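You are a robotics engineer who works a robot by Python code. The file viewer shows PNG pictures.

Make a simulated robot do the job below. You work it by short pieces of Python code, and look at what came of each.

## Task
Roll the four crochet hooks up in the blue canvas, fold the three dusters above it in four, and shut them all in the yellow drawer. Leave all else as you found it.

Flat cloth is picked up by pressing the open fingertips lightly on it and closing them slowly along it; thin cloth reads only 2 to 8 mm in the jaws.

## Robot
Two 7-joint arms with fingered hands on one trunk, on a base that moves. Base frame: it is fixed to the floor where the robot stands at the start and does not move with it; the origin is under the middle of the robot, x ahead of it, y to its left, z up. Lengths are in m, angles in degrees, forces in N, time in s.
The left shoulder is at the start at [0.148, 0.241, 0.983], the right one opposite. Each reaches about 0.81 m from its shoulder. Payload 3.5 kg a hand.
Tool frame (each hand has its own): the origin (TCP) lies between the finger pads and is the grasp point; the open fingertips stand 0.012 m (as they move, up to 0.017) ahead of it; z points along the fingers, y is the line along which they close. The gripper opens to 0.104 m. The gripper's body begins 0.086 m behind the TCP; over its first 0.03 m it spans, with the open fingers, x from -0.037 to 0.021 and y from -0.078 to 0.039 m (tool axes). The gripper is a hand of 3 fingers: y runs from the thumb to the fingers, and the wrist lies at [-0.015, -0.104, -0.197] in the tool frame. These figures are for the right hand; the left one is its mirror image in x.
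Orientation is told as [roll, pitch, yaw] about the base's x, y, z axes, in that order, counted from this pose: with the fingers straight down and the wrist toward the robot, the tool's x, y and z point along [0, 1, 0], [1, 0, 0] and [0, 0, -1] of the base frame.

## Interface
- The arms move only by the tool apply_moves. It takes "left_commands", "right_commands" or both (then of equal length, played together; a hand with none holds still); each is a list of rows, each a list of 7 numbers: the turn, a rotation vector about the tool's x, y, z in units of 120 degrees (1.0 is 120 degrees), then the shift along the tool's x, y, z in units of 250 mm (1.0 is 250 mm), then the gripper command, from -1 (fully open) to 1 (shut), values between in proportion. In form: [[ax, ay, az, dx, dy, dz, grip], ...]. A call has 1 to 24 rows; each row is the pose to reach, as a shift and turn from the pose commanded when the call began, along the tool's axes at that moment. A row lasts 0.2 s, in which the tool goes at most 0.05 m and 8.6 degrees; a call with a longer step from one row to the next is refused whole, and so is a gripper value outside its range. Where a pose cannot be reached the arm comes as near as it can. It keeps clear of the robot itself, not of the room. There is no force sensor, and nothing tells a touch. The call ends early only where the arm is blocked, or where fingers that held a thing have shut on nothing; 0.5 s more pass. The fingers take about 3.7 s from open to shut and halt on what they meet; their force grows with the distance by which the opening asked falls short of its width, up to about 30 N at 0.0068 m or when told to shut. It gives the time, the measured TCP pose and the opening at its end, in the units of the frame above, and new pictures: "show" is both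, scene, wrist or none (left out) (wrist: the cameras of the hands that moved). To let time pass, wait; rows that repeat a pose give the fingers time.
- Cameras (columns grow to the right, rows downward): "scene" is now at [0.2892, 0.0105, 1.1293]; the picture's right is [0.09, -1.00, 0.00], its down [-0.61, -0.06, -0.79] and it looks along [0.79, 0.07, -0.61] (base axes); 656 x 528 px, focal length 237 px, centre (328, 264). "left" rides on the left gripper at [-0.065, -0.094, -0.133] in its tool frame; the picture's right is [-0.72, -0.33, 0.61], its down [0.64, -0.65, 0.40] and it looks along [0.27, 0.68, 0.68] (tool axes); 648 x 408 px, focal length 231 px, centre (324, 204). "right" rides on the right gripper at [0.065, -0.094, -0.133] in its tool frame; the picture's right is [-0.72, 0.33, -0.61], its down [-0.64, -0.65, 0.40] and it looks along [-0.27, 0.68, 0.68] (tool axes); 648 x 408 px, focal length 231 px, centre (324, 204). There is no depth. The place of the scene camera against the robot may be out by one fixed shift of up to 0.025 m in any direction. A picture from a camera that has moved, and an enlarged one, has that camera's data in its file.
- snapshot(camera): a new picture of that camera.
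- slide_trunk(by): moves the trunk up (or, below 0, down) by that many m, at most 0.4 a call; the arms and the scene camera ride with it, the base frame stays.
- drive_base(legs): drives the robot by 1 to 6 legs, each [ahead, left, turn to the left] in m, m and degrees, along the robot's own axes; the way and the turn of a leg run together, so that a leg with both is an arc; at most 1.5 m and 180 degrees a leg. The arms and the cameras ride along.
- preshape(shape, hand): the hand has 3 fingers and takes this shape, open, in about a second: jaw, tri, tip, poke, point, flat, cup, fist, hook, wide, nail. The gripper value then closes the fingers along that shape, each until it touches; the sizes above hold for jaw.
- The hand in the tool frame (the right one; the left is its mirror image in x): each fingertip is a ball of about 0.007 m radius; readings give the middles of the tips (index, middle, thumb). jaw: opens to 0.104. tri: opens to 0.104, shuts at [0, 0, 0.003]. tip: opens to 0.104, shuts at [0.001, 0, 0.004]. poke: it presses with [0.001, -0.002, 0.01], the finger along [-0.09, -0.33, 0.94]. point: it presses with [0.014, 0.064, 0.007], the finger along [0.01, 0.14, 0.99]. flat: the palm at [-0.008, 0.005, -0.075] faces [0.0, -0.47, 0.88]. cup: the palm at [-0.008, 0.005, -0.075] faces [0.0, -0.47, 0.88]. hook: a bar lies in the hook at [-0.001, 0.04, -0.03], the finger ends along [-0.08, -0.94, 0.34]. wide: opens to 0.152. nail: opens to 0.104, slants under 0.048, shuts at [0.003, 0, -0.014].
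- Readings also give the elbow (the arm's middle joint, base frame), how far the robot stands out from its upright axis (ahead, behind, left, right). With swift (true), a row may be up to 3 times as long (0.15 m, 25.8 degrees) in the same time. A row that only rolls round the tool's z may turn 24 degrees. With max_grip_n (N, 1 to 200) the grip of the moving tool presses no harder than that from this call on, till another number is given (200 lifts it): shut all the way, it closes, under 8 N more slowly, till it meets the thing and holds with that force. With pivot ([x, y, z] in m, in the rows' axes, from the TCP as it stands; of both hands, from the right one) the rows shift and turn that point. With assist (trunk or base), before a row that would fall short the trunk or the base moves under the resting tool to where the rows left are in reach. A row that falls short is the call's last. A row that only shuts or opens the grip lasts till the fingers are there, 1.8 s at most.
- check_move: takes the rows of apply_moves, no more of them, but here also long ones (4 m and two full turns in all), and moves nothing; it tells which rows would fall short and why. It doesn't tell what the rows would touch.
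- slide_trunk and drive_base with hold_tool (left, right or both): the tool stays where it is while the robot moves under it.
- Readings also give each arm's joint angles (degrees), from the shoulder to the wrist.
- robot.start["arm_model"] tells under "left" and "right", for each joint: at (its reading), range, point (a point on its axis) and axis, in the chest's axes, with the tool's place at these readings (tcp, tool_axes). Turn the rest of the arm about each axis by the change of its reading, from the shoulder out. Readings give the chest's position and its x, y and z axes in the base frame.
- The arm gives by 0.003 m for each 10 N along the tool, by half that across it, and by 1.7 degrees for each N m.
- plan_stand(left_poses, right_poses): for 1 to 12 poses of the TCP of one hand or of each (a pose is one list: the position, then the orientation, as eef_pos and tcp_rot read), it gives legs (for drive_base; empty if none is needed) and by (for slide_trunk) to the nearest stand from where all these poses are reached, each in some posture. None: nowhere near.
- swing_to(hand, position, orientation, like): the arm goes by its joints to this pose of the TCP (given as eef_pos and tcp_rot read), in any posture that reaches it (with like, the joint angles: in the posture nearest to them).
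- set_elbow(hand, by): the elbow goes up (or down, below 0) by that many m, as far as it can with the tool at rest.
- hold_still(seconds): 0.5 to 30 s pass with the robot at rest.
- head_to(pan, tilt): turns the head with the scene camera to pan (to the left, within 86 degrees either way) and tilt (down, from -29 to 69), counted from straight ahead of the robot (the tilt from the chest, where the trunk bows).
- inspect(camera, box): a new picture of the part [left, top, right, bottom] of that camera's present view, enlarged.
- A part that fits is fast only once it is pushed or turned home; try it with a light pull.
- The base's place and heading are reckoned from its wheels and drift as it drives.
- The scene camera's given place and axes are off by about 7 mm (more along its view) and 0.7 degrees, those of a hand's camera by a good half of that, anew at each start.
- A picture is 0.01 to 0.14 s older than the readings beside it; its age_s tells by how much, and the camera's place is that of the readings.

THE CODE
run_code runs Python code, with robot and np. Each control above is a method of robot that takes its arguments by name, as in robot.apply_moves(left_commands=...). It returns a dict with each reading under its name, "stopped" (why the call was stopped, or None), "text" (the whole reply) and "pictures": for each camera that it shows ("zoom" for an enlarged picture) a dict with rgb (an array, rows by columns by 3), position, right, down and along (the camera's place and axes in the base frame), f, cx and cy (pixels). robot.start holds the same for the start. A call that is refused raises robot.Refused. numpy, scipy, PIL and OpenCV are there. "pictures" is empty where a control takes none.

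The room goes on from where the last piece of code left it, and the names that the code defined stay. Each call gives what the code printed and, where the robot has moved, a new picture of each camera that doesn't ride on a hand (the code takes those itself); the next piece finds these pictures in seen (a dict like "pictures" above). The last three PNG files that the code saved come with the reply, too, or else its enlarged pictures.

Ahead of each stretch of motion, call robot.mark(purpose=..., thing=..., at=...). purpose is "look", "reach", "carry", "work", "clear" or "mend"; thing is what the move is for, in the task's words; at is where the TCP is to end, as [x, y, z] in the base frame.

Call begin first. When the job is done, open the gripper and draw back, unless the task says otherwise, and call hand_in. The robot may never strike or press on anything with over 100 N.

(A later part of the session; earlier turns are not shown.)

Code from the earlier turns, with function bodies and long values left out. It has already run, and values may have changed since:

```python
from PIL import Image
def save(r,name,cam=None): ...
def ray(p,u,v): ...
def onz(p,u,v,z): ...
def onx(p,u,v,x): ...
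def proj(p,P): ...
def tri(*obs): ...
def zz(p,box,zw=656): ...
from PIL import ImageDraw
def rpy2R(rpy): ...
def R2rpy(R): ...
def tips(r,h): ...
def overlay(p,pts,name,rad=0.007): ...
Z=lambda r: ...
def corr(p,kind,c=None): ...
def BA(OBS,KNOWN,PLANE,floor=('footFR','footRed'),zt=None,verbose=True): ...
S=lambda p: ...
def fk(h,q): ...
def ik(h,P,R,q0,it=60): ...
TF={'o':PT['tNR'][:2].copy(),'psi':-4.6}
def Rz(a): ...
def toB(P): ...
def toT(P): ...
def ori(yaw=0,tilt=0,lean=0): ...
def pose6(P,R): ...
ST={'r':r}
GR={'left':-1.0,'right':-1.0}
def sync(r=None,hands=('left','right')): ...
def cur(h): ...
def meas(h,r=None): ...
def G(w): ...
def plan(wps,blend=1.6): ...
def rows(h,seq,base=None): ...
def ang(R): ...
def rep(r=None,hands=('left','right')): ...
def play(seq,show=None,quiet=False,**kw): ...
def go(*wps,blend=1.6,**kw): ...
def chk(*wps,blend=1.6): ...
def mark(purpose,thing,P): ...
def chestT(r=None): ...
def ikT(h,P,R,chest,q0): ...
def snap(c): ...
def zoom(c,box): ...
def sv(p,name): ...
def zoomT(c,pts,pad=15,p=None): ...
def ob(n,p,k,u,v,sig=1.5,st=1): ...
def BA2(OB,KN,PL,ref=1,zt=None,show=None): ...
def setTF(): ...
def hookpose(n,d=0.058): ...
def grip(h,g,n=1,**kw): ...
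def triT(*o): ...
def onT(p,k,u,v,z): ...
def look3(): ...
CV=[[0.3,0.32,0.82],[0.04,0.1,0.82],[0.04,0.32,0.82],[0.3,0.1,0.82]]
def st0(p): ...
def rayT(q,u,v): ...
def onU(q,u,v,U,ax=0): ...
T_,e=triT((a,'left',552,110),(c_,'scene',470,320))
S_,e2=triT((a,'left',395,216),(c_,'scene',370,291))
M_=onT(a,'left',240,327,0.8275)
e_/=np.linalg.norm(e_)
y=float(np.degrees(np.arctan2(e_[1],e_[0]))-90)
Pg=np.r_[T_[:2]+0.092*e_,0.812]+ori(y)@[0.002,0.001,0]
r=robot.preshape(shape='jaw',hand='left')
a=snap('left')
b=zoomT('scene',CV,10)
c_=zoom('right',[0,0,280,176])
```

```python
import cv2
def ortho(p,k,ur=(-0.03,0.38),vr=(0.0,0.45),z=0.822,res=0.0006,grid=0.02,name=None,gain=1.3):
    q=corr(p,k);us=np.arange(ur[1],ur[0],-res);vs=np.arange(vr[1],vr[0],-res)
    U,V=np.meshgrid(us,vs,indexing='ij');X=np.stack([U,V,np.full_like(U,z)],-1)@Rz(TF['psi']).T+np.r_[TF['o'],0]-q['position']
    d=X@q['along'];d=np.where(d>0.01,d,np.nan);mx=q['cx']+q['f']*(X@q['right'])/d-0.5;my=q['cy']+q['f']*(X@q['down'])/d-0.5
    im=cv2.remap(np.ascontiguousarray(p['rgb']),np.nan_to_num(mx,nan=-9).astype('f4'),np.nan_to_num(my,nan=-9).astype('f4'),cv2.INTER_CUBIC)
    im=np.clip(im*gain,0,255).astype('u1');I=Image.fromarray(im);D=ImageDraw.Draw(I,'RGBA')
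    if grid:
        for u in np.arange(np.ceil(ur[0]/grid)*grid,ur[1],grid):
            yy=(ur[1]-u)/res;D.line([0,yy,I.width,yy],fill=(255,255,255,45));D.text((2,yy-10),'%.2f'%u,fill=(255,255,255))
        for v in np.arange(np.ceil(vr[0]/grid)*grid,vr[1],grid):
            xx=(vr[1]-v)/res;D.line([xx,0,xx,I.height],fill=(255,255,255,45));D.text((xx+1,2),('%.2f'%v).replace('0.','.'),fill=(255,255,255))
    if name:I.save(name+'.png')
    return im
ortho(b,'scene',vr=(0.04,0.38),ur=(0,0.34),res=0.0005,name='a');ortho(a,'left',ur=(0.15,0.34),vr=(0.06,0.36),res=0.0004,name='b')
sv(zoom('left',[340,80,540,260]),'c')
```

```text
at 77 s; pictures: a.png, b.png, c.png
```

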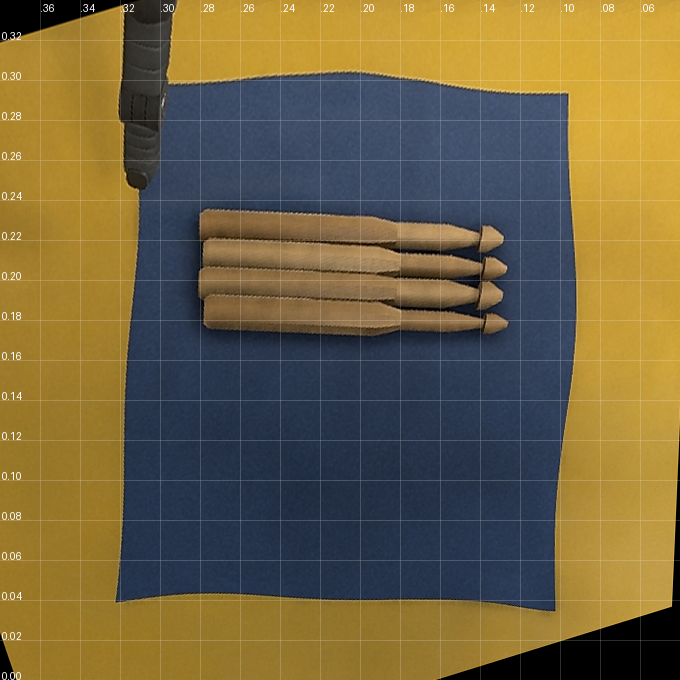

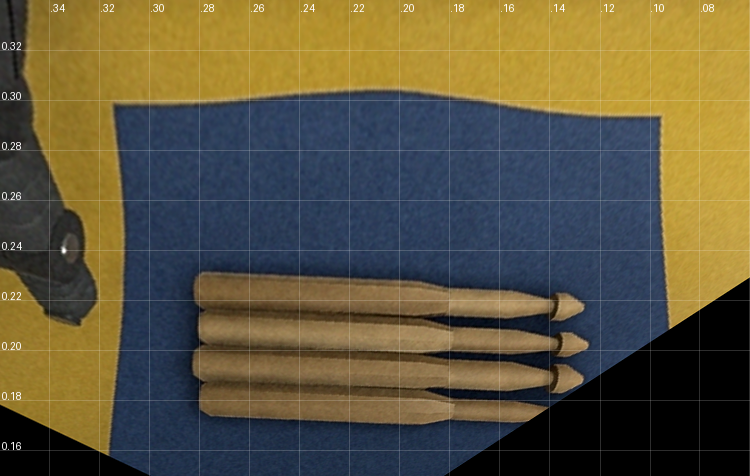

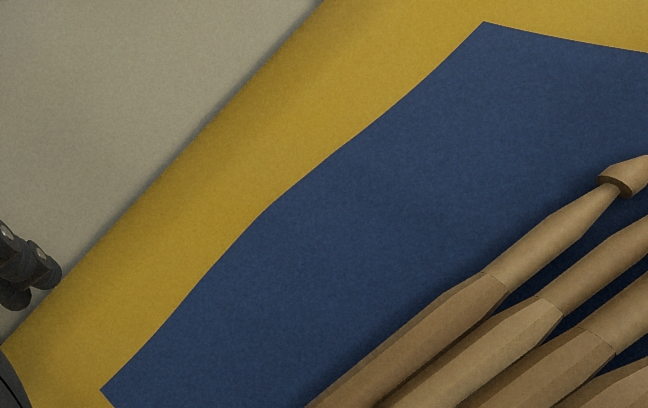

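```python
PLc=np.array([0.273,0.293,0.831]);PRc=np.array([0.2685,0.116,0.831])
mark('reach','blue canvas',PLc)
W=[dict(L=(PLc+[0,0,0.03],ori(-6),G(0.026)),R=(PRc+[0,-0.005,0.03],ori(6),G(0.026))),dict(L=(PLc,None,None),R=(PRc,None,None),v=0.01)]
chk(*W)
r=go(*W,max_grip_n=30);print(r['left_fingertips'],r['right_fingertips'])
def lookLR(box=[220,120,480,320]):
    a=zoom('left',box);sv(a,'a');b=zoom('right',[648-box[2],box[1],648-box[0],box[3]]);sv(b,'b');return a,b
a,b=lookLR()
```

```text
19 rows: every row is in reach
left fingertips at the last pose, as now bent (base frame): [[0.95, 0.035, 0.827], [0.957, 0.051, 0.827], [0.839, 0.062, 0.829]]
right fingertips at the last pose, as now bent (base frame): [[0.909, -0.118, 0.827], [0.909, -0.135, 0.827], [0.844, -0.126, 0.828]]
rows 19 clock 82.2
left T [0.2732 0.2927 0.832 ] yaw,tilt,lean [-6.2 -0.1  0.2] err [ 0.2 -0.3  1. ] w 0.0258 elb [0.01 0.55 1.01] q [64.6, 11.5, -65.7, 80.6, 23.8, -76.0, 54.6]
right T [0.2683 0.116  0.8322] yaw,tilt,lean [5.9 0.1 0.2] err [-0.2 -0.   1.2] w 0.0277 elb [-0.01 -0.12  1.06] q [73.5, 36.0, -79.7, 93.2, -141.5, 63.7, -121.8]
[[-0.0062, 0.0206, 0.0033], [0.0115, 0.0193, 0.0048], [-0.0003, -0.0208, 0.0033]] [[0.0059, 0.0214, 0.0047], [-0.0109, 0.0204, 0.0043], [-0.0003, -0.0215, 0.0029]]
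at 82 s; pictures: scene, a.png, b.png
```

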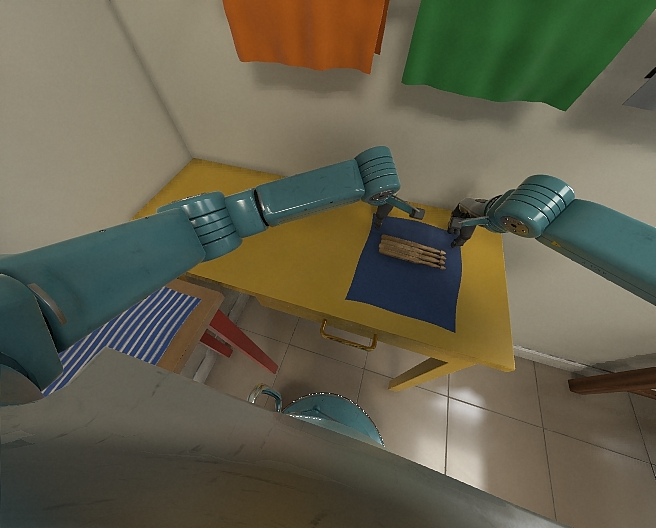

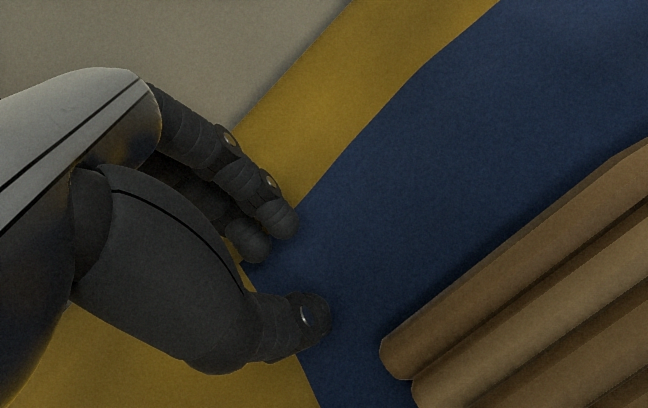

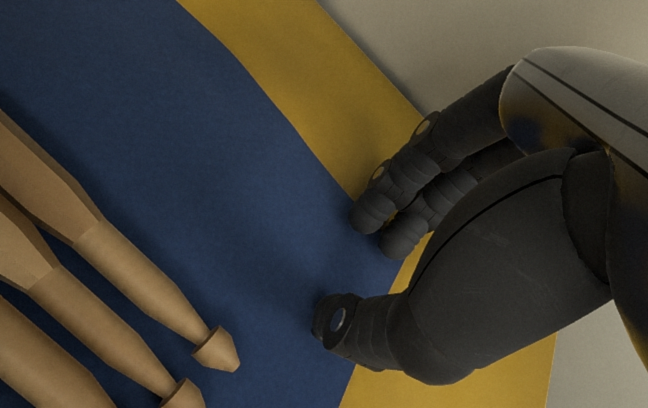

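```python
r=go(dict(L=(PLc+[-0.007,0.0007,-0.0005],None,1.0),R=(PRc+[-0.007,-0.0007,-0.0005],None,1.0),gv=0.07),dict(n=1),blend=0.5);print(r['left_fingertips'],r['right_fingertips'])
a,b=lookLR()
```

```text
clock: 86.1
left_eef_pos: [0.8904, 0.0517, 0.833]
left_tcp_rot: [0.3, -0.3, -11.1]
left_width: 0.0
left_shape: jaw
left_fingertips: [[-0.0053, -0.0013, 0.0032], [0.0122, 0.0016, 0.0045], [0.0023, 0.0045, 0.0015]]
left_joint angles: [64.0, 12.3, -65.8, 83.0, 23.2, -77.0, 55.4]
left_elbow: [0.653, 0.329, 1.004]
right_eef_pos: [0.8692, -0.1249, 0.832]
right_tcp_rot: [0.2, 0.1, 1.1]
right_width: 0.0
right_shape: jaw
right_fingertips: [[0.0067, 0.0024, 0.0024], [-0.0118, 0.001, 0.0044], [-0.0022, 0.0039, 0.003]]
right_joint angles: [73.1, 36.9, -79.8, 95.3, -142.0, 64.4, -120.8]
right_elbow: [0.574, -0.344, 1.058]
left joints allow a turn about the tool's z of: [90.0, -80.0]
right joints allow a turn about the tool's z of: [110.0, -30.0]
trunk travel left (down, up): [-0.264, 0.49]
robot x, y, heading: [0.3008, 0.0819, -5.3]
stands out: [0.63, 0.24, 0.35, 0.47]
chest position: [0.3569, 0.0757, 1.1697]
chest axes: [[0.9834, -0.089, -0.1582], [0.0902, 0.9959, 0.0001], [0.1575, -0.0144, 0.9874]]
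head pan, tilt: [18.0, 57.9]
stopped in row 9 (left hand): the held thing left the tool; the commanded pose is now the measured one
left T [0.2671 0.2932 0.833 ] yaw,tilt,lean [-6.2 -0.3  0.3] err [ 1.1 -0.5  2.5] w 0.0 elb [0.01 0.55 1.  ] q [64.0, 12.3, -65.8, 83.0, 23.2, -77.0, 55.4]
right T [0.2611 0.1154 0.832 ] yaw,tilt,lean [6.  0.1 0.2] err [-0.4  0.1  1.5] w 0.0 elb [-0.01 -0.13  1.06] q [73.1, 36.9, -79.8, 95.3, -142.0, 64.4, -120.8]
STOPPED stopped in row 9 (left hand): the held thing left the tool; the commanded pose is now the measured one
Traceback (most recent call last):
  File "code43", line 1, in <module>
    r=go(dict(L=(PLc+[-0.007,0.0007,-0.0005],None,1.0),R=(PRc+[-0.007,-0.0007,-0.0005],None,1.0),gv=0.07),dict(n=1),blend=0.5);print(r['left_fingertips'],r['right_fingertips'])
  File "code14", line 57, in go
    def go(*wps,blend=1.6,**kw):return play(plan(wps,blend),**kw)
                                       ~~~~^^^^^^^^^^^^^^^^^^^^^^
  File "code14", line 54, in play
    print(r['text']);rep(r,list(seq));sync(r,list(seq));raise RuntimeError('stopped')
                                                        ^^^^^^^^^^^^^^^^^^^^^^^^^^^^^
RuntimeError: stopped
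at 86 s; pictures: scene
```

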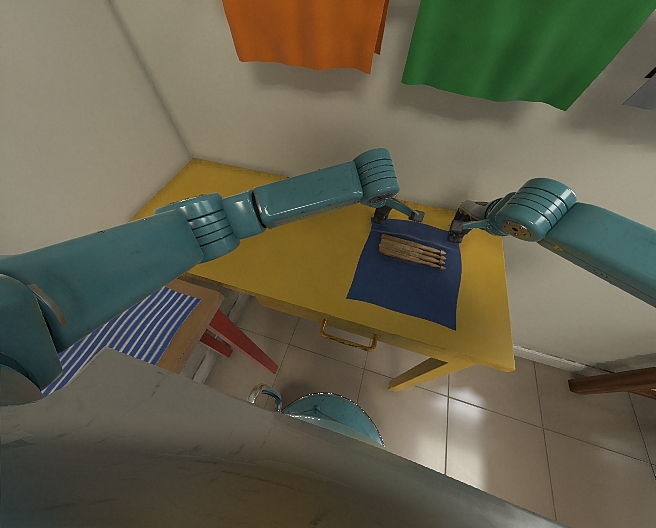

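```python
GR['left']=GR['right']=1.0
a,b=lookLR();sv(zoomT('scene',CV,10),'c')
```

```text
at 89 s; pictures: a.png, b.png, c.png
```

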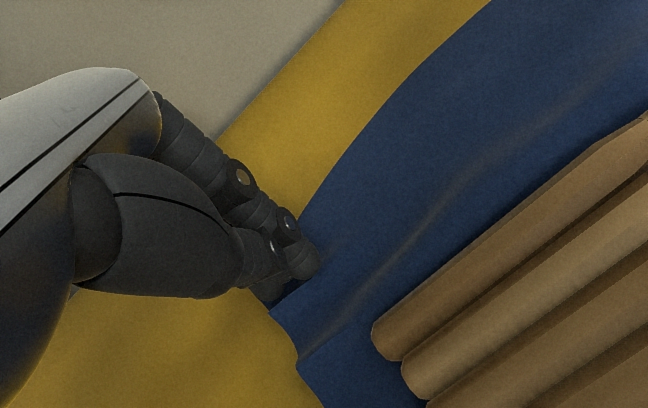

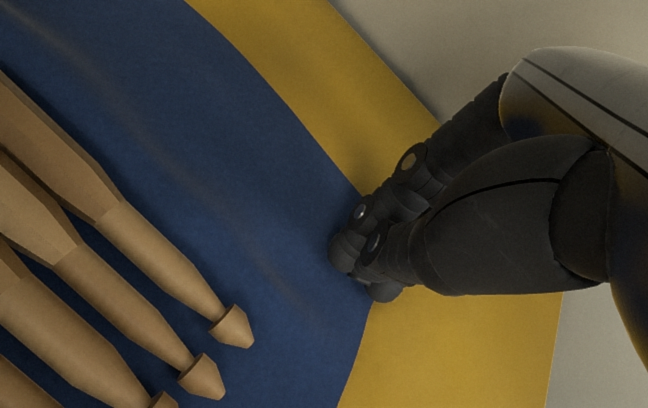

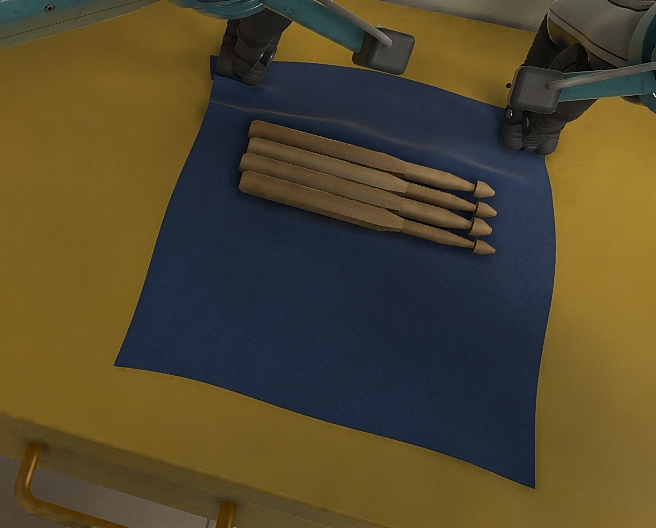

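```python
a=zoom('left',[290,200,398,268]);sv(a,'a');b=zoom('right',[250,190,358,258]);sv(b,'b')
def pair(ps,name):
    Image.fromarray(np.vstack([p['rgb'] for p in ps])).save(name+'.png')
pair([snap('left'),snap('right')],'c')
```

```text
at 93 s; pictures: a.png, b.png, c.png
```

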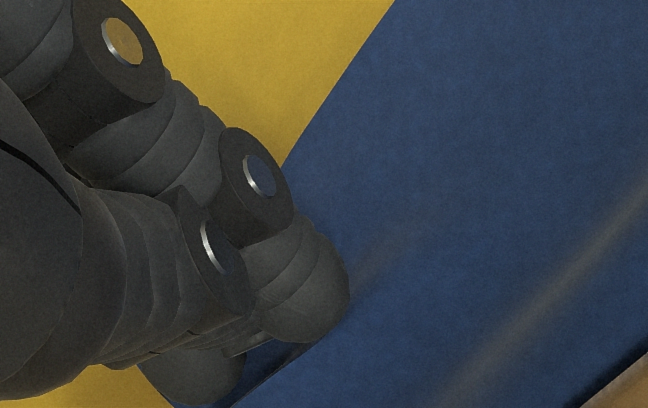

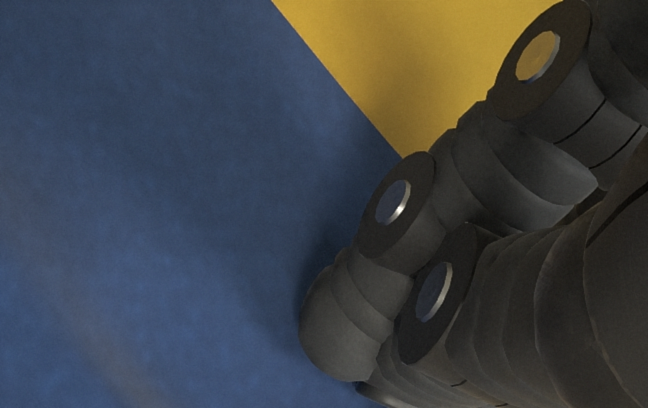

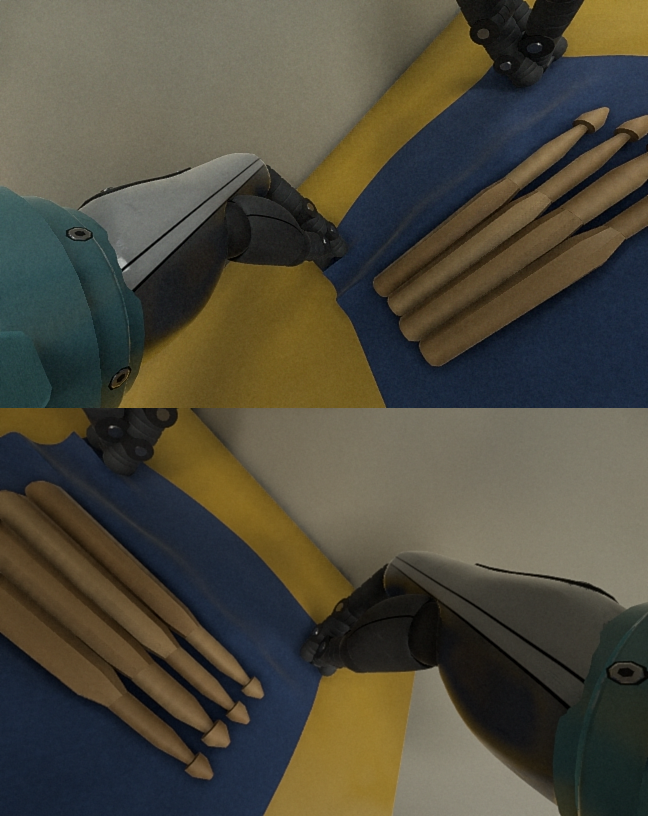

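```python
sv(zoom('left',[450,0,610,100]),'a');sv(zoom('right',[20,0,180,100]),'b')
```

```text
at 95 s; pictures: a.png, b.png
```

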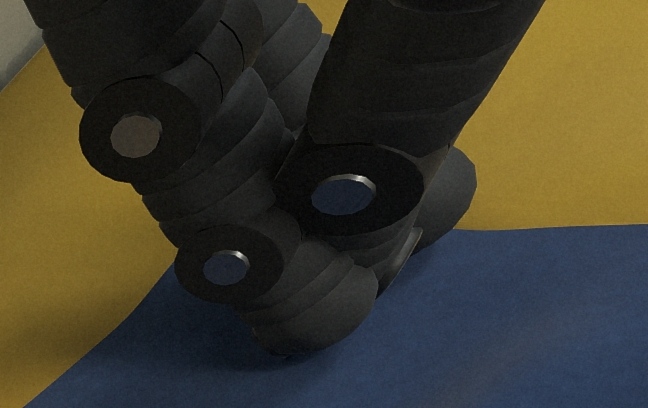

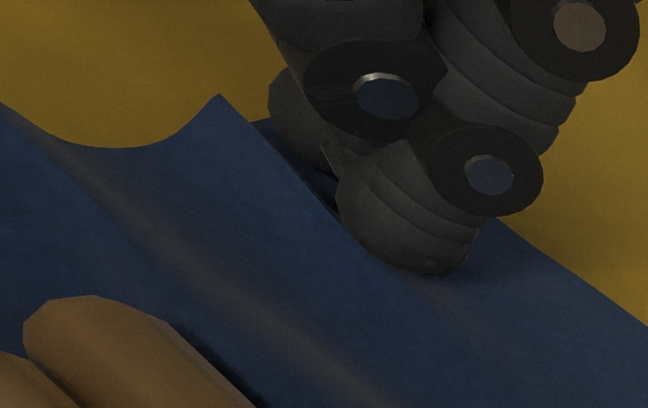

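```python
mark('mend','blue canvas',[0.265,0.295,0.83])
PLc=np.array([0.265,0.295,0.8325]);PRc=np.array([0.260,0.115,0.8320])
r=go(dict(L=(PLc,ori(-6,0),G(0.044)),R=(PRc,ori(6,0),G(0.044))),dict(L=(PLc-[0,0,0.003],ori(-6,-2.5),None),R=(PRc-[0,0,0.0025],ori(6,-2.5),None),n=2),blend=0.8);print(r['left_fingertips'],r['right_fingertips'])
a,b=lookLR()
def sides():
    pair([zoom('left',[420,0,620,126]),zoom('right',[20,0,220,126])],'c')
sides()
```

```text
rows 11 clock 99.0
left T [0.2649 0.2943 0.8325] yaw,tilt,lean [-6.3 -2.2 -0.2] err [-0.1 -0.7  3. ] w 0.0437 elb [0.   0.55 1.  ] q [62.8, 13.4, -66.0, 85.1, 21.1, -76.1, 56.7]
right T [0.2611 0.115  0.8338] yaw,tilt,lean [ 5.9 -2.7  0. ] err [1.1 0.  4.3] w 0.0441 elb [-0.02 -0.13  1.06] q [72.2, 37.9, -79.9, 97.3, -145.9, 63.6, -118.4]
[[-0.0053, 0.029, 0.0032], [0.0109, 0.0299, 0.0042], [-0.0002, -0.0292, 0.0019]] [[0.0058, 0.0285, 0.0046], [-0.0115, 0.0286, 0.0042], [0.0002, -0.0301, 0.0032]]
at 99 s; pictures: scene, a.png, b.png, c.png
```

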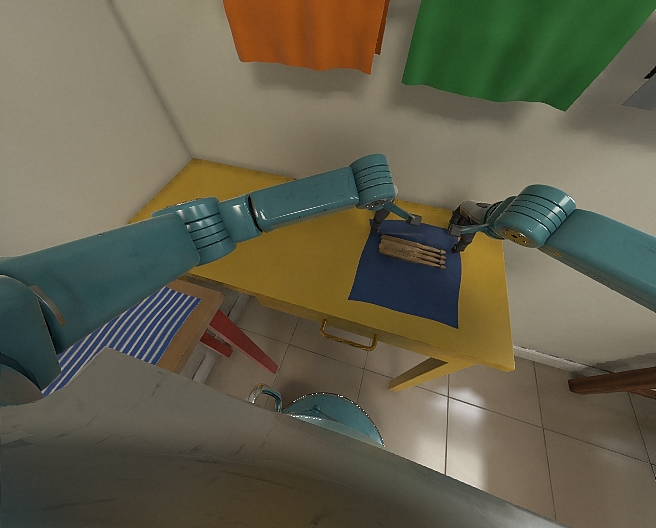

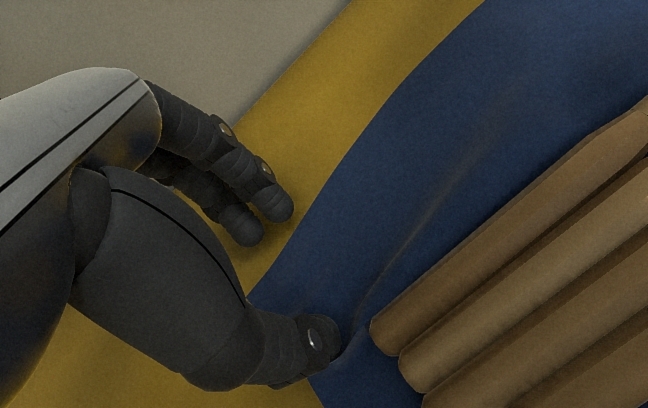

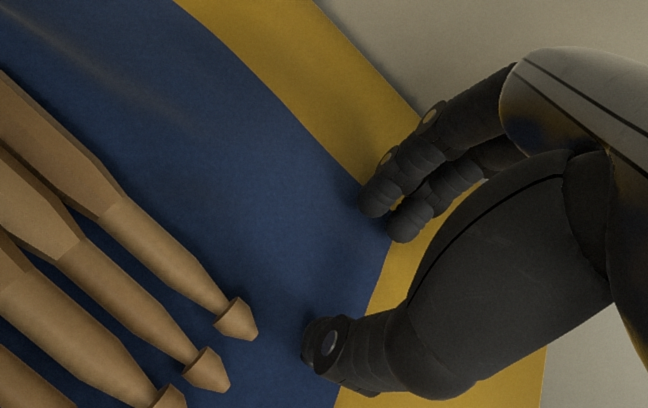

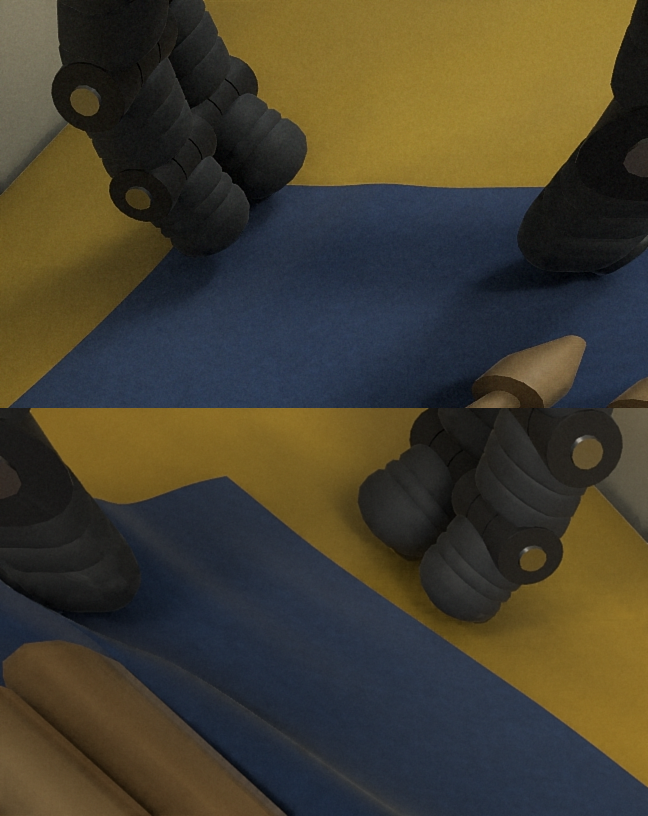

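```python
def safe(f,*a,**k):
    try:return f(*a,**k)
    except RuntimeError:return ST['r']
mark('reach','blue canvas',[0.262,0.295,0.83])
PLc=np.array([0.265,0.295,0.830]);PRc=np.array([0.260,0.115,0.830])
r=go(dict(L=(PLc,ori(-6,-0.7),G(0.036)),R=(PRc,ori(6,-0.7),G(0.036)),gv=0.08),dict(L=(PLc+[-0.003,0,0],None,G(0.016)),R=(PRc+[-0.003,0,0],None,G(0.016)),gv=0.08),blend=0.5,max_grip_n=10);print(r['left_fingertips'],r['right_fingertips'])
a,b=lookLR();sides()
```

```text
rows 8 clock 101.9
left T [0.2625 0.2948 0.8307] yaw,tilt,lean [-5.8 -0.5 -0. ] err [ 0.5 -0.2  0.7] w 0.0125 elb [0.   0.55 1.  ] q [63.1, 12.8, -65.7, 84.3, 22.4, -77.4, 56.3]
right T [0.2575 0.1144 0.8312] yaw,tilt,lean [ 5.9 -1.  -0.2] err [ 0.5 -0.6  1.2] w 0.0122 elb [-0.02 -0.13  1.06] q [72.5, 37.6, -80.0, 97.0, -144.2, 64.5, -119.3]
[[-0.0064, 0.0091, 0.002], [0.0113, 0.012, 0.0031], [-0.0012, -0.0079, 0.0005]] [[0.0064, 0.0101, 0.0025], [-0.0102, 0.0115, 0.0031], [-0.0002, -0.0069, 0.0013]]
at 102 s; pictures: scene, a.png, b.png, c.png
```

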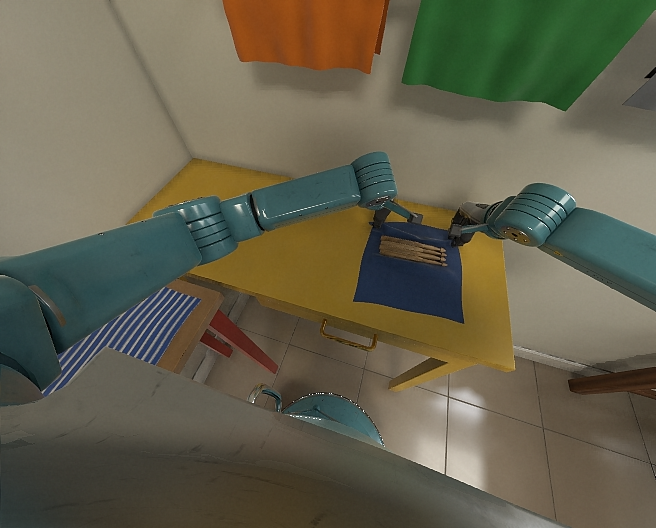

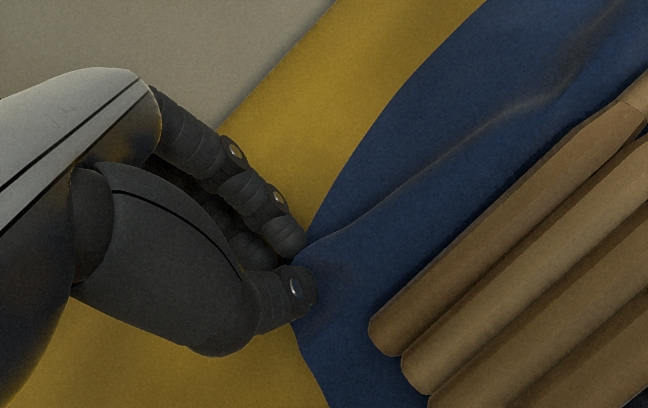

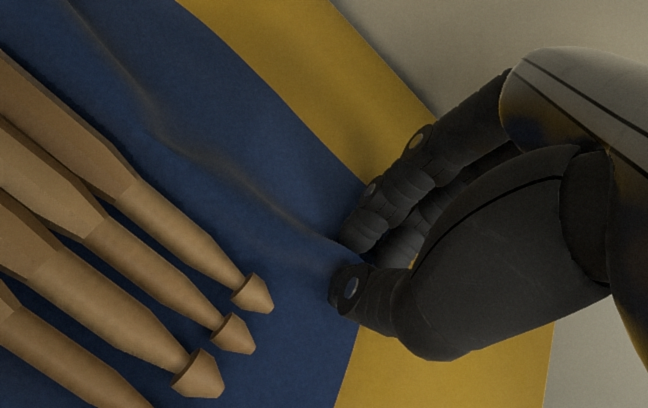

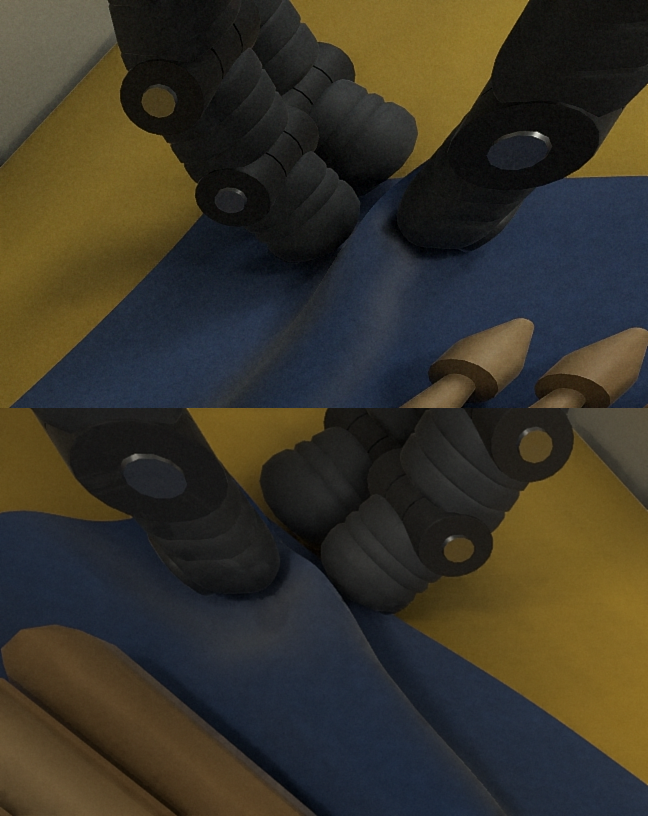

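```python
r=safe(go,dict(L=(PLc+[-0.003,0,-0.001],None,1.0),R=(PRc+[-0.003,0,-0.001],None,1.0),gv=0.1),dict(n=1),blend=0.5,max_grip_n=8);print(r['left_fingertips'],r['right_fingertips'])
a,b=lookLR();sides()
```

```text
rows 5 clock 104.0
left T [0.2621 0.2956 0.8308] yaw,tilt,lean [-5.8 -0.6  0. ] err [0.1 0.6 1.8] w 0.0065 elb [0.   0.55 1.  ] q [63.0, 13.0, -65.7, 84.5, 22.3, -77.4, 56.3]
right T [0.2574 0.115  0.8312] yaw,tilt,lean [ 5.9 -1.1 -0.1] err [0.4 0.  2.2] w 0.0049 elb [-0.02 -0.13  1.06] q [72.4, 37.6, -80.0, 97.0, -144.3, 64.4, -119.2]
[[-0.0059, 0.0093, 0.0034], [0.0113, 0.0082, 0.0029], [-0.0005, -0.0056, 0.0012]] [[0.006, 0.0079, 0.0031], [-0.0108, 0.0078, 0.0026], [0.0004, -0.0051, 0.0011]]
at 104 s; pictures: scene, a.png, b.png, c.png
```

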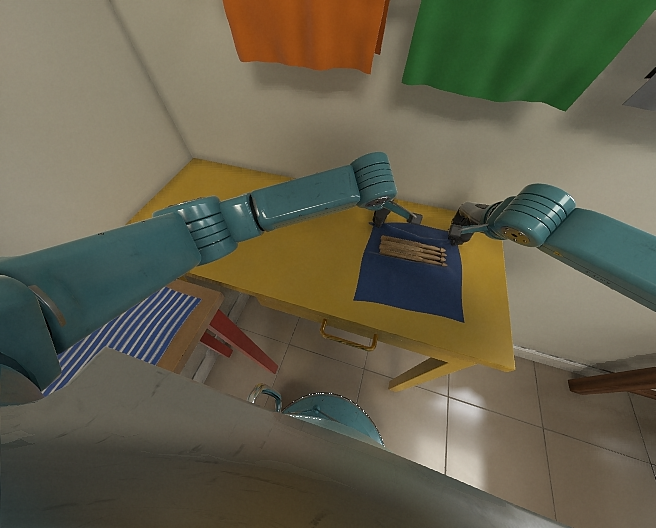

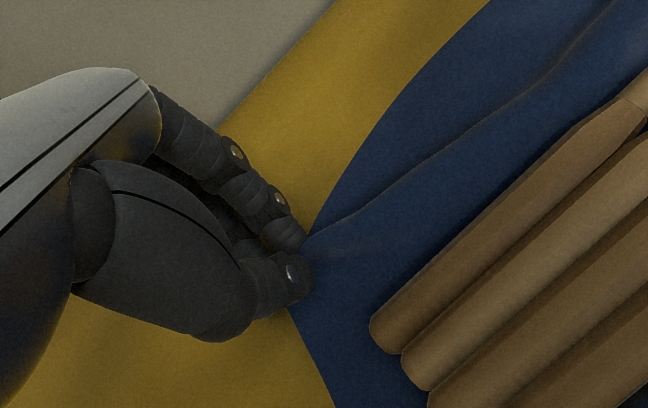

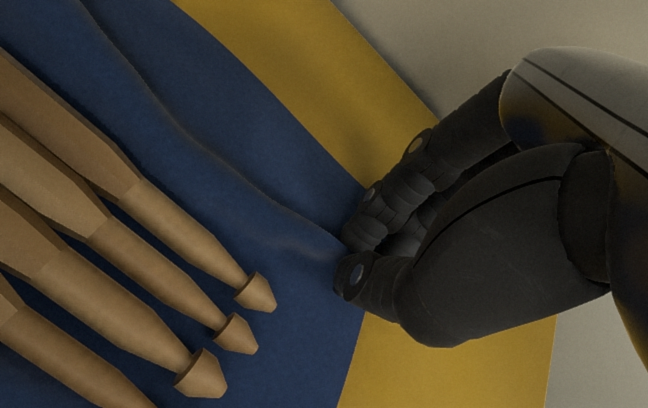

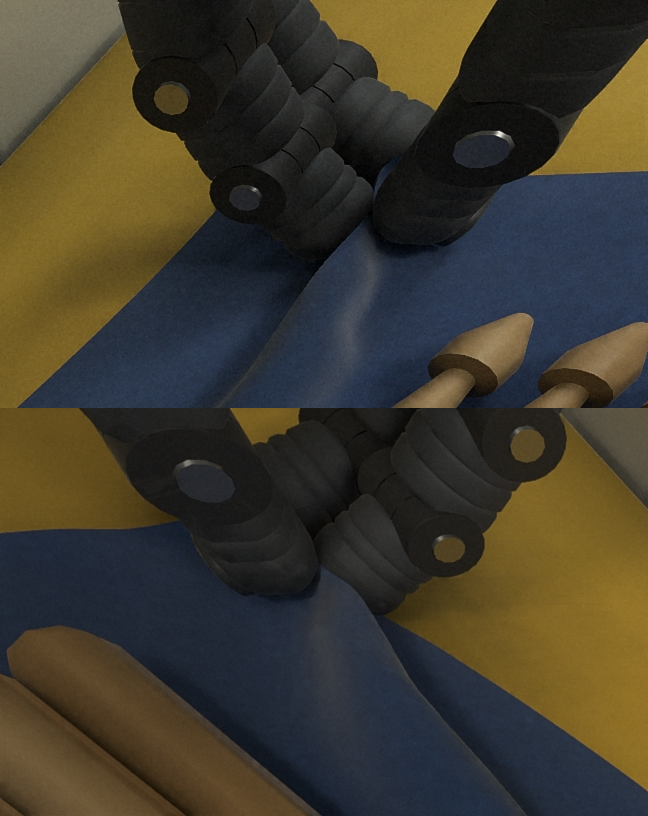

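```python
mark('work','blue canvas',[0.2,0.295,0.86])
r=safe(go,dict(L=([0.259,0.295,0.842],None,None),R=([0.255,0.115,0.842],None,None),v=0.007),dict(L=([0.246,0.295,0.860],ori(-6,-10),None),R=([0.242,0.115,0.860],ori(6,-10),None),v=0.01),blend=1.0);print(r['left_fingertips'],r['right_fingertips'])
a,b=lookLR();sides()
```

```text
rows 6 clock 105.8
left T [0.2458 0.2948 0.8597] yaw,tilt,lean [-5.8 -9.6 -0. ] err [-0.2 -0.2 -0.3] w 0.0061 elb [-0.01  0.57  0.99] q [60.7, 16.9, -66.9, 97.9, 13.0, -80.7, 62.3]
right T [0.2426 0.1151 0.86  ] yaw,tilt,lean [  5.9 -10.   -0.2] err [ 0.6  0.1 -0. ] w 0.0046 elb [-0.03 -0.15  1.06] q [70.6, 42.7, -79.4, 109.3, -155.7, 66.6, -111.1]
[[-0.0059, 0.0093, 0.0034], [0.0105, 0.0068, 0.003], [-0.0011, -0.0038, 0.0018]] [[0.006, 0.0079, 0.0031], [-0.0114, 0.0068, 0.0033], [0.0004, -0.0051, 0.0011]]
at 106 s; pictures: scene, a.png, b.png, c.png
```

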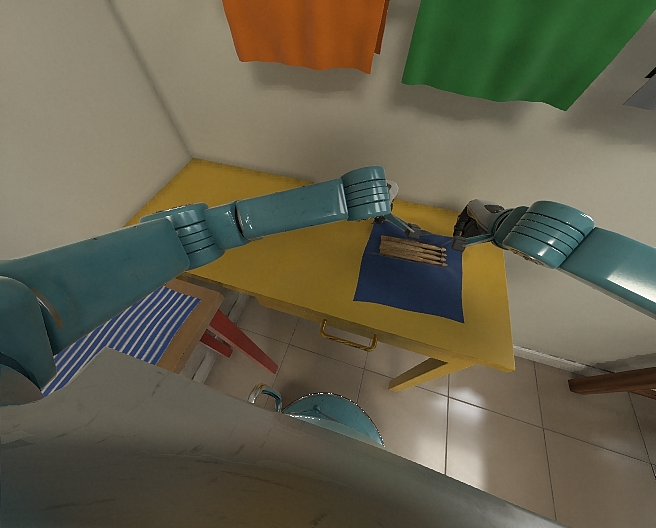

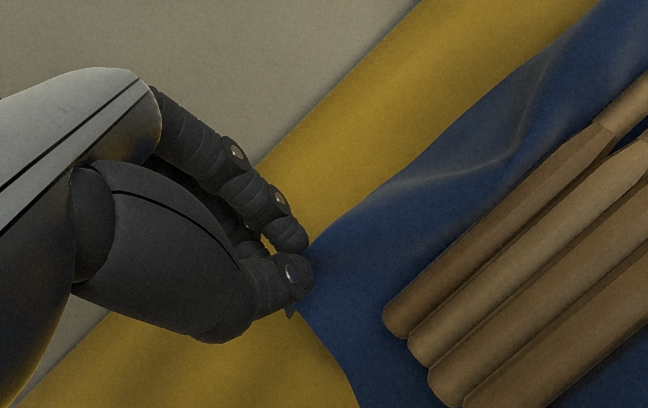

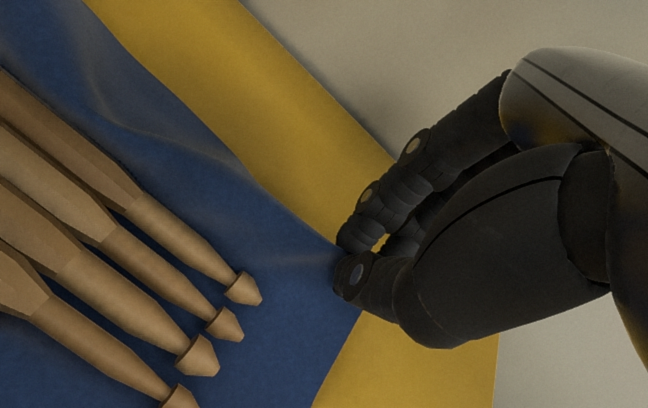

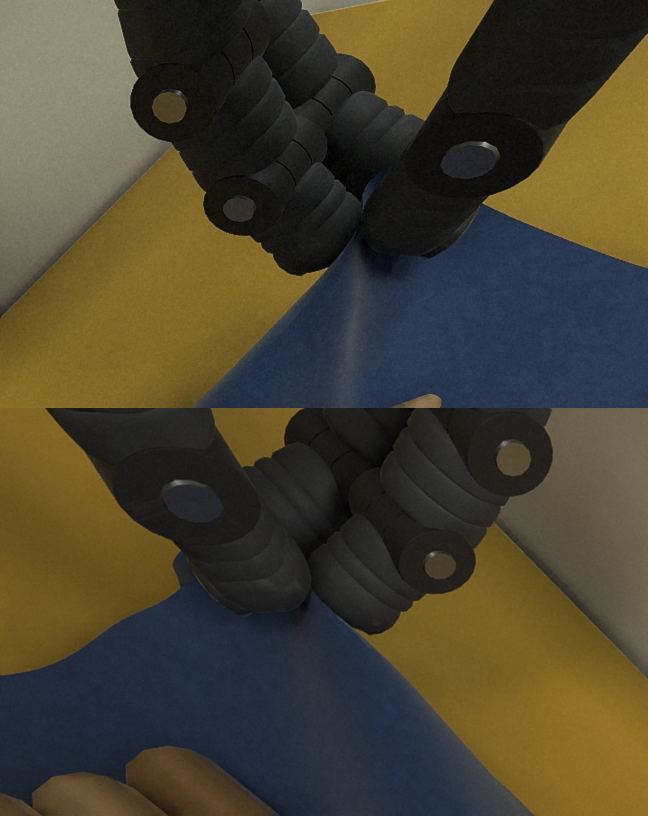

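```python
r=safe(go,dict(L=([0.225,0.297,0.873],ori(-6,-18),None),R=([0.221,0.112,0.873],ori(6,-18),None),v=0.01),dict(L=([0.200,0.297,0.874],ori(-6,-25),None),R=([0.196,0.112,0.874],ori(6,-25),None),v=0.01),blend=1.0);print(r['left_fingertips'],r['right_fingertips'])
pair([snap('left'),snap('right')],'a');sv(zoomT('scene',CV,10),'b')
```

```text
clock: 107.0
left_eef_pos: [0.8484, 0.0591, 0.8721]
left_tcp_rot: [0.0, -17.7, -10.8]
left_width: 0.0061
left_shape: jaw
left_fingertips: [[-0.0059, 0.0093, 0.0034], [0.0105, 0.0068, 0.003], [-0.0011, -0.0038, 0.0018]]
left_joint angles: [58.0, 20.4, -70.3, 107.8, 2.7, -82.4, 68.1]
left_elbow: [0.631, 0.372, 0.982]
right_eef_pos: [0.8361, -0.125, 0.8694]
right_tcp_rot: [0.0, -15.7, 1.0]
right_width: 0.0046
right_shape: jaw
right_fingertips: [[0.006, 0.0079, 0.0031], [-0.0114, 0.0068, 0.0033], [0.0004, -0.0051, 0.0011]]
right_joint angles: [75.0, 46.5, -88.4, 116.4, -164.1, 65.9, -100.2]
right_elbow: [0.545, -0.383, 1.075]
right hand out of reach, approached as far as the arm can: row 3 (row 3: joint 5 at its end (1 is at the shoulder); short by 0.007 m and 2.0 degrees)
left joints allow a turn about the tool's z of: [230.0, -70.0]
right joints allow a turn about the tool's z of: [340.0, -50.0]
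trunk travel left (down, up): [-0.264, 0.49]
robot x, y, heading: [0.3008, 0.0819, -5.3]
stands out: [0.59, 0.24, 0.38, 0.5]
chest position: [0.357, 0.0758, 1.1701]
chest axes: [[0.9834, -0.089, -0.1581], [0.0901, 0.9959, 0.0001], [0.1574, -0.0143, 0.9874]]
head pan, tilt: [18.0, 57.9]
left T [0.2246 0.297  0.8721] yaw,tilt,lean [ -5.9 -17.7   0. ] err [24.6 -0.  -1.9] w 0.0061 elb [-0.02  0.59  0.98] q [58.0, 20.4, -70.3, 107.8, 2.7, -82.4, 68.1]
right T [0.2281 0.1125 0.8694] yaw,tilt,lean [  5.9 -15.7   0. ] err [32.1  0.5 -4.6] w 0.0046 elb [-0.04 -0.17  1.08] q [75.0, 46.5, -88.4, 116.4, -164.1, 65.9, -100.2]
[[-0.0059, 0.0093, 0.0034], [0.0105, 0.0068, 0.003], [-0.0011, -0.0038, 0.0018]] [[0.006, 0.0079, 0.0031], [-0.0114, 0.0068, 0.0033], [0.0004, -0.0051, 0.0011]]
at 107 s; pictures: scene, a.png, b.png
```

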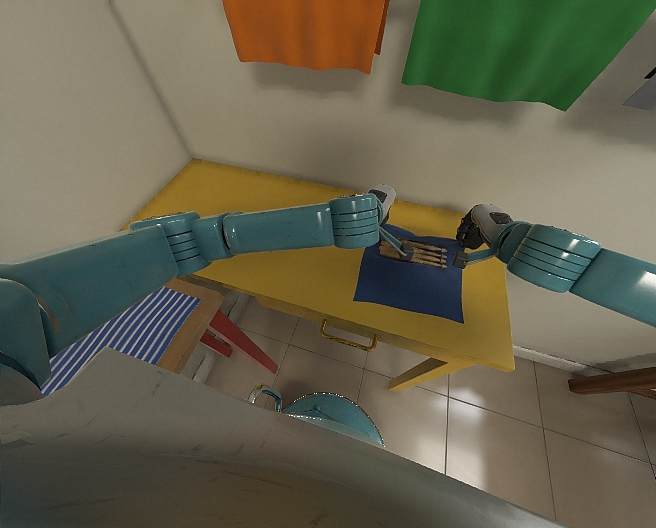

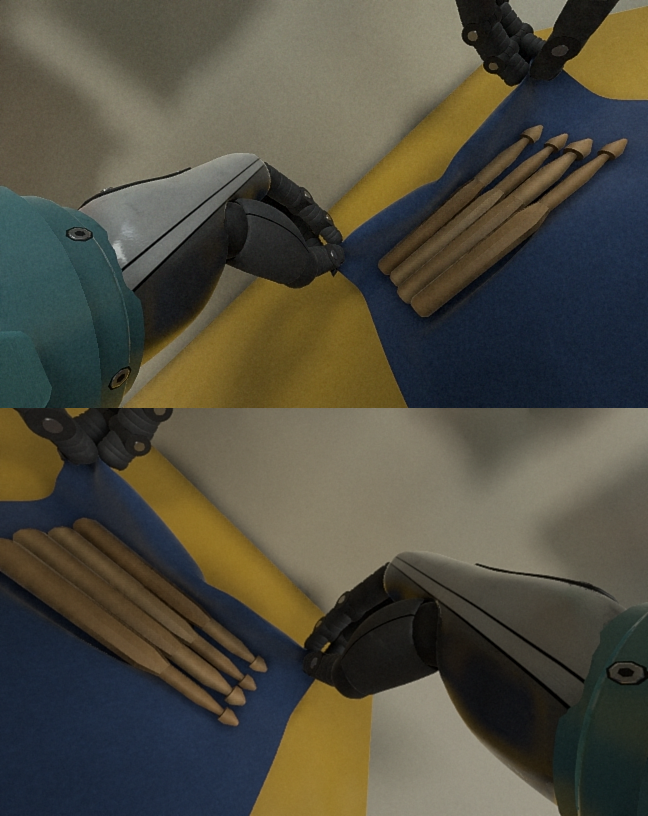

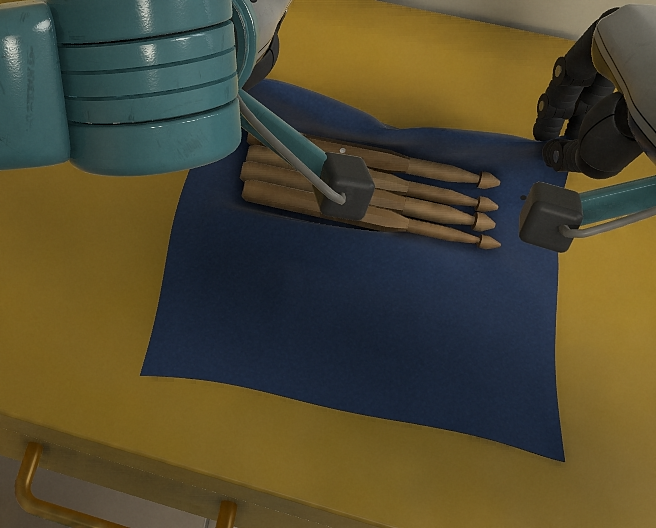

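```python
pl=snap('left');pr=snap('right');b=zoomT('scene',CV,10)
print('dip',triT((pl,'left',440,178),(pr,'right',203,175),(b,'scene',390,126)))
for n,x,y,z in (('t1',(542,127),(267,262),(499,182)),('t2',(567,137),(256,279),(497,205)),('t3',(591,142),(245,293),(495,226)),('t4',(627,141),(238,315),(501,245))):
    print(n,triT((pl,'left',*x),(pr,'right',*y),(b,'scene',*z)))
print('b4',triT((pl,'left',420,311),(b,'scene',247,188)),'b1',triT((pl,'left',385,268),(pr,'right',80,115)))
print(onT(b,'scene',141,375,0.821),onT(b,'scene',565,461,0.821))
sv(zoom('left',[320,50,640,330]),'a');sv(zoom('right',[10,30,330,330]),'b')
```

```text
dip (array([0.2196, 0.203 , 0.8587]), [0.0006, 0.0014, 0.0018])
t1 (array([0.2159, 0.1323, 0.8378]), [0.0014, 0.0007, 0.0008])
t2 (array([0.2045, 0.1303, 0.8299]), [0.0022, 0.0011, 0.0012])
t3 (array([0.191 , 0.1307, 0.829 ]), [0.0016, 0.0018, 0.0009])
t4 (array([0.1775, 0.1271, 0.8296]), [0.0014, 0.0012, 0.0009])
b4 (array([0.1704, 0.2735, 0.8334]), [0.0014, 0.0014]) b1 (array([0.2094, 0.2762, 0.8368]), [0.0004, 0.0004])
[0.0415 0.3055 0.821 ] [0.0595 0.0863 0.821 ]
at 107 s; pictures: a.png, b.png
```

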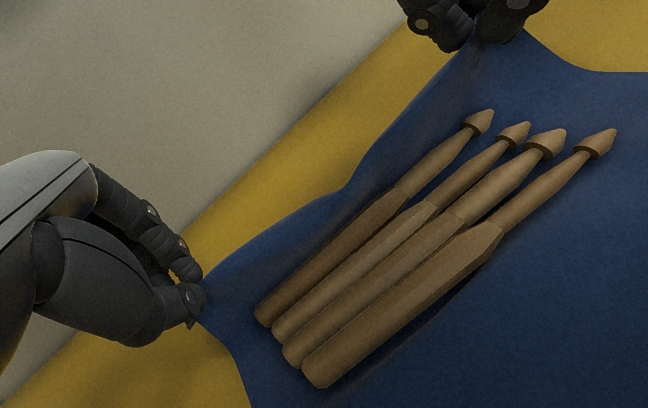

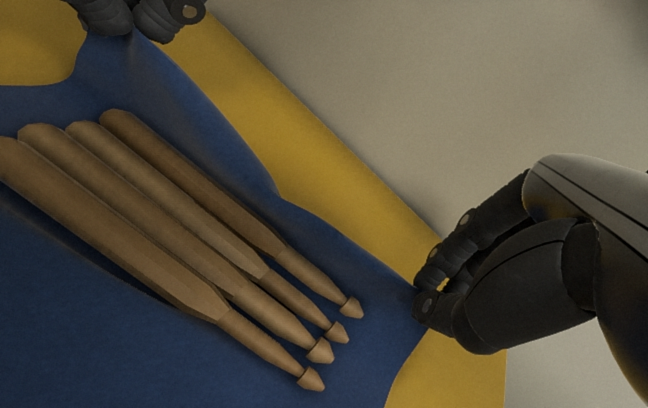

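```python
W=[dict(L=([0.192,0.298,0.870],ori(-6,-22),None),R=([0.194,0.111,0.870],ori(8,-8),None),v=0.01),dict(L=([0.165,0.298,0.856],ori(-6,-25),None),R=([0.168,0.111,0.856],ori(8,-7),None),v=0.01)]
chk(*W,blend=1.0)
```

```text
8 rows: every row is in reach
left fingertips at the last pose, as now bent (base frame): [[0.797, 0.058, 0.857], [0.799, 0.075, 0.856], [0.786, 0.065, 0.853]]
right fingertips at the last pose, as now bent (base frame): [[0.784, -0.115, 0.854], [0.784, -0.132, 0.854], [0.771, -0.121, 0.854]]
at 107 s; pictures: scene
```

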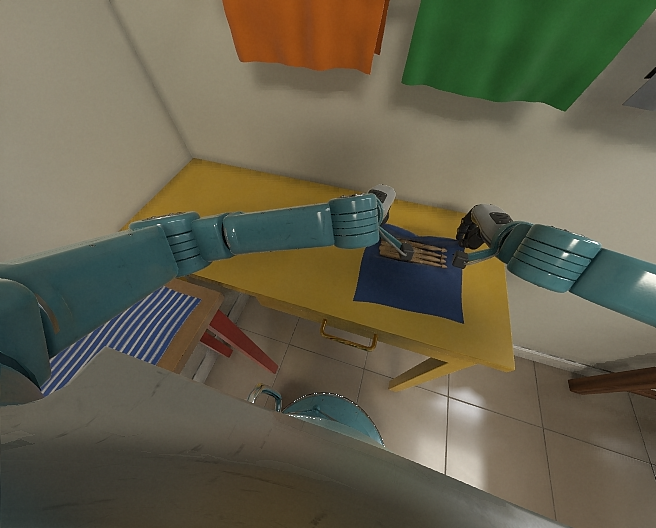

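```python
mark('work','blue canvas',[0.165,0.298,0.856])
r=safe(go,*W,blend=1.0);print(r['left_fingertips'],r['right_fingertips'])
pl=snap('left');pr=snap('right');pair([pl,pr],'a');b=zoomT('scene',CV,10);sv(b,'b')
```

```text
rows 8 clock 109.3
left T [0.1653 0.2987 0.8557] yaw,tilt,lean [ -5.9 -25.1   0.1] err [ 0.3  0.7 -0.3] w 0.0061 elb [-0.05  0.61  0.96] q [50.3, 23.7, -77.7, 118.8, -14.5, -86.6, 75.2]
right T [0.168  0.1113 0.8553] yaw,tilt,lean [ 7.9 -7.  -0.1] err [-0.   0.3 -0.7] w 0.0046 elb [-0.05 -0.18  1.08] q [74.9, 49.7, -89.6, 124.4, -156.2, 70.5, -102.4]
[[-0.0059, 0.0093, 0.0034], [0.0105, 0.0068, 0.003], [-0.0011, -0.0038, 0.0018]] [[0.006, 0.0079, 0.0031], [-0.0114, 0.0068, 0.0033], [0.0004, -0.0051, 0.0011]]
at 109 s; pictures: scene, a.png, b.png
```

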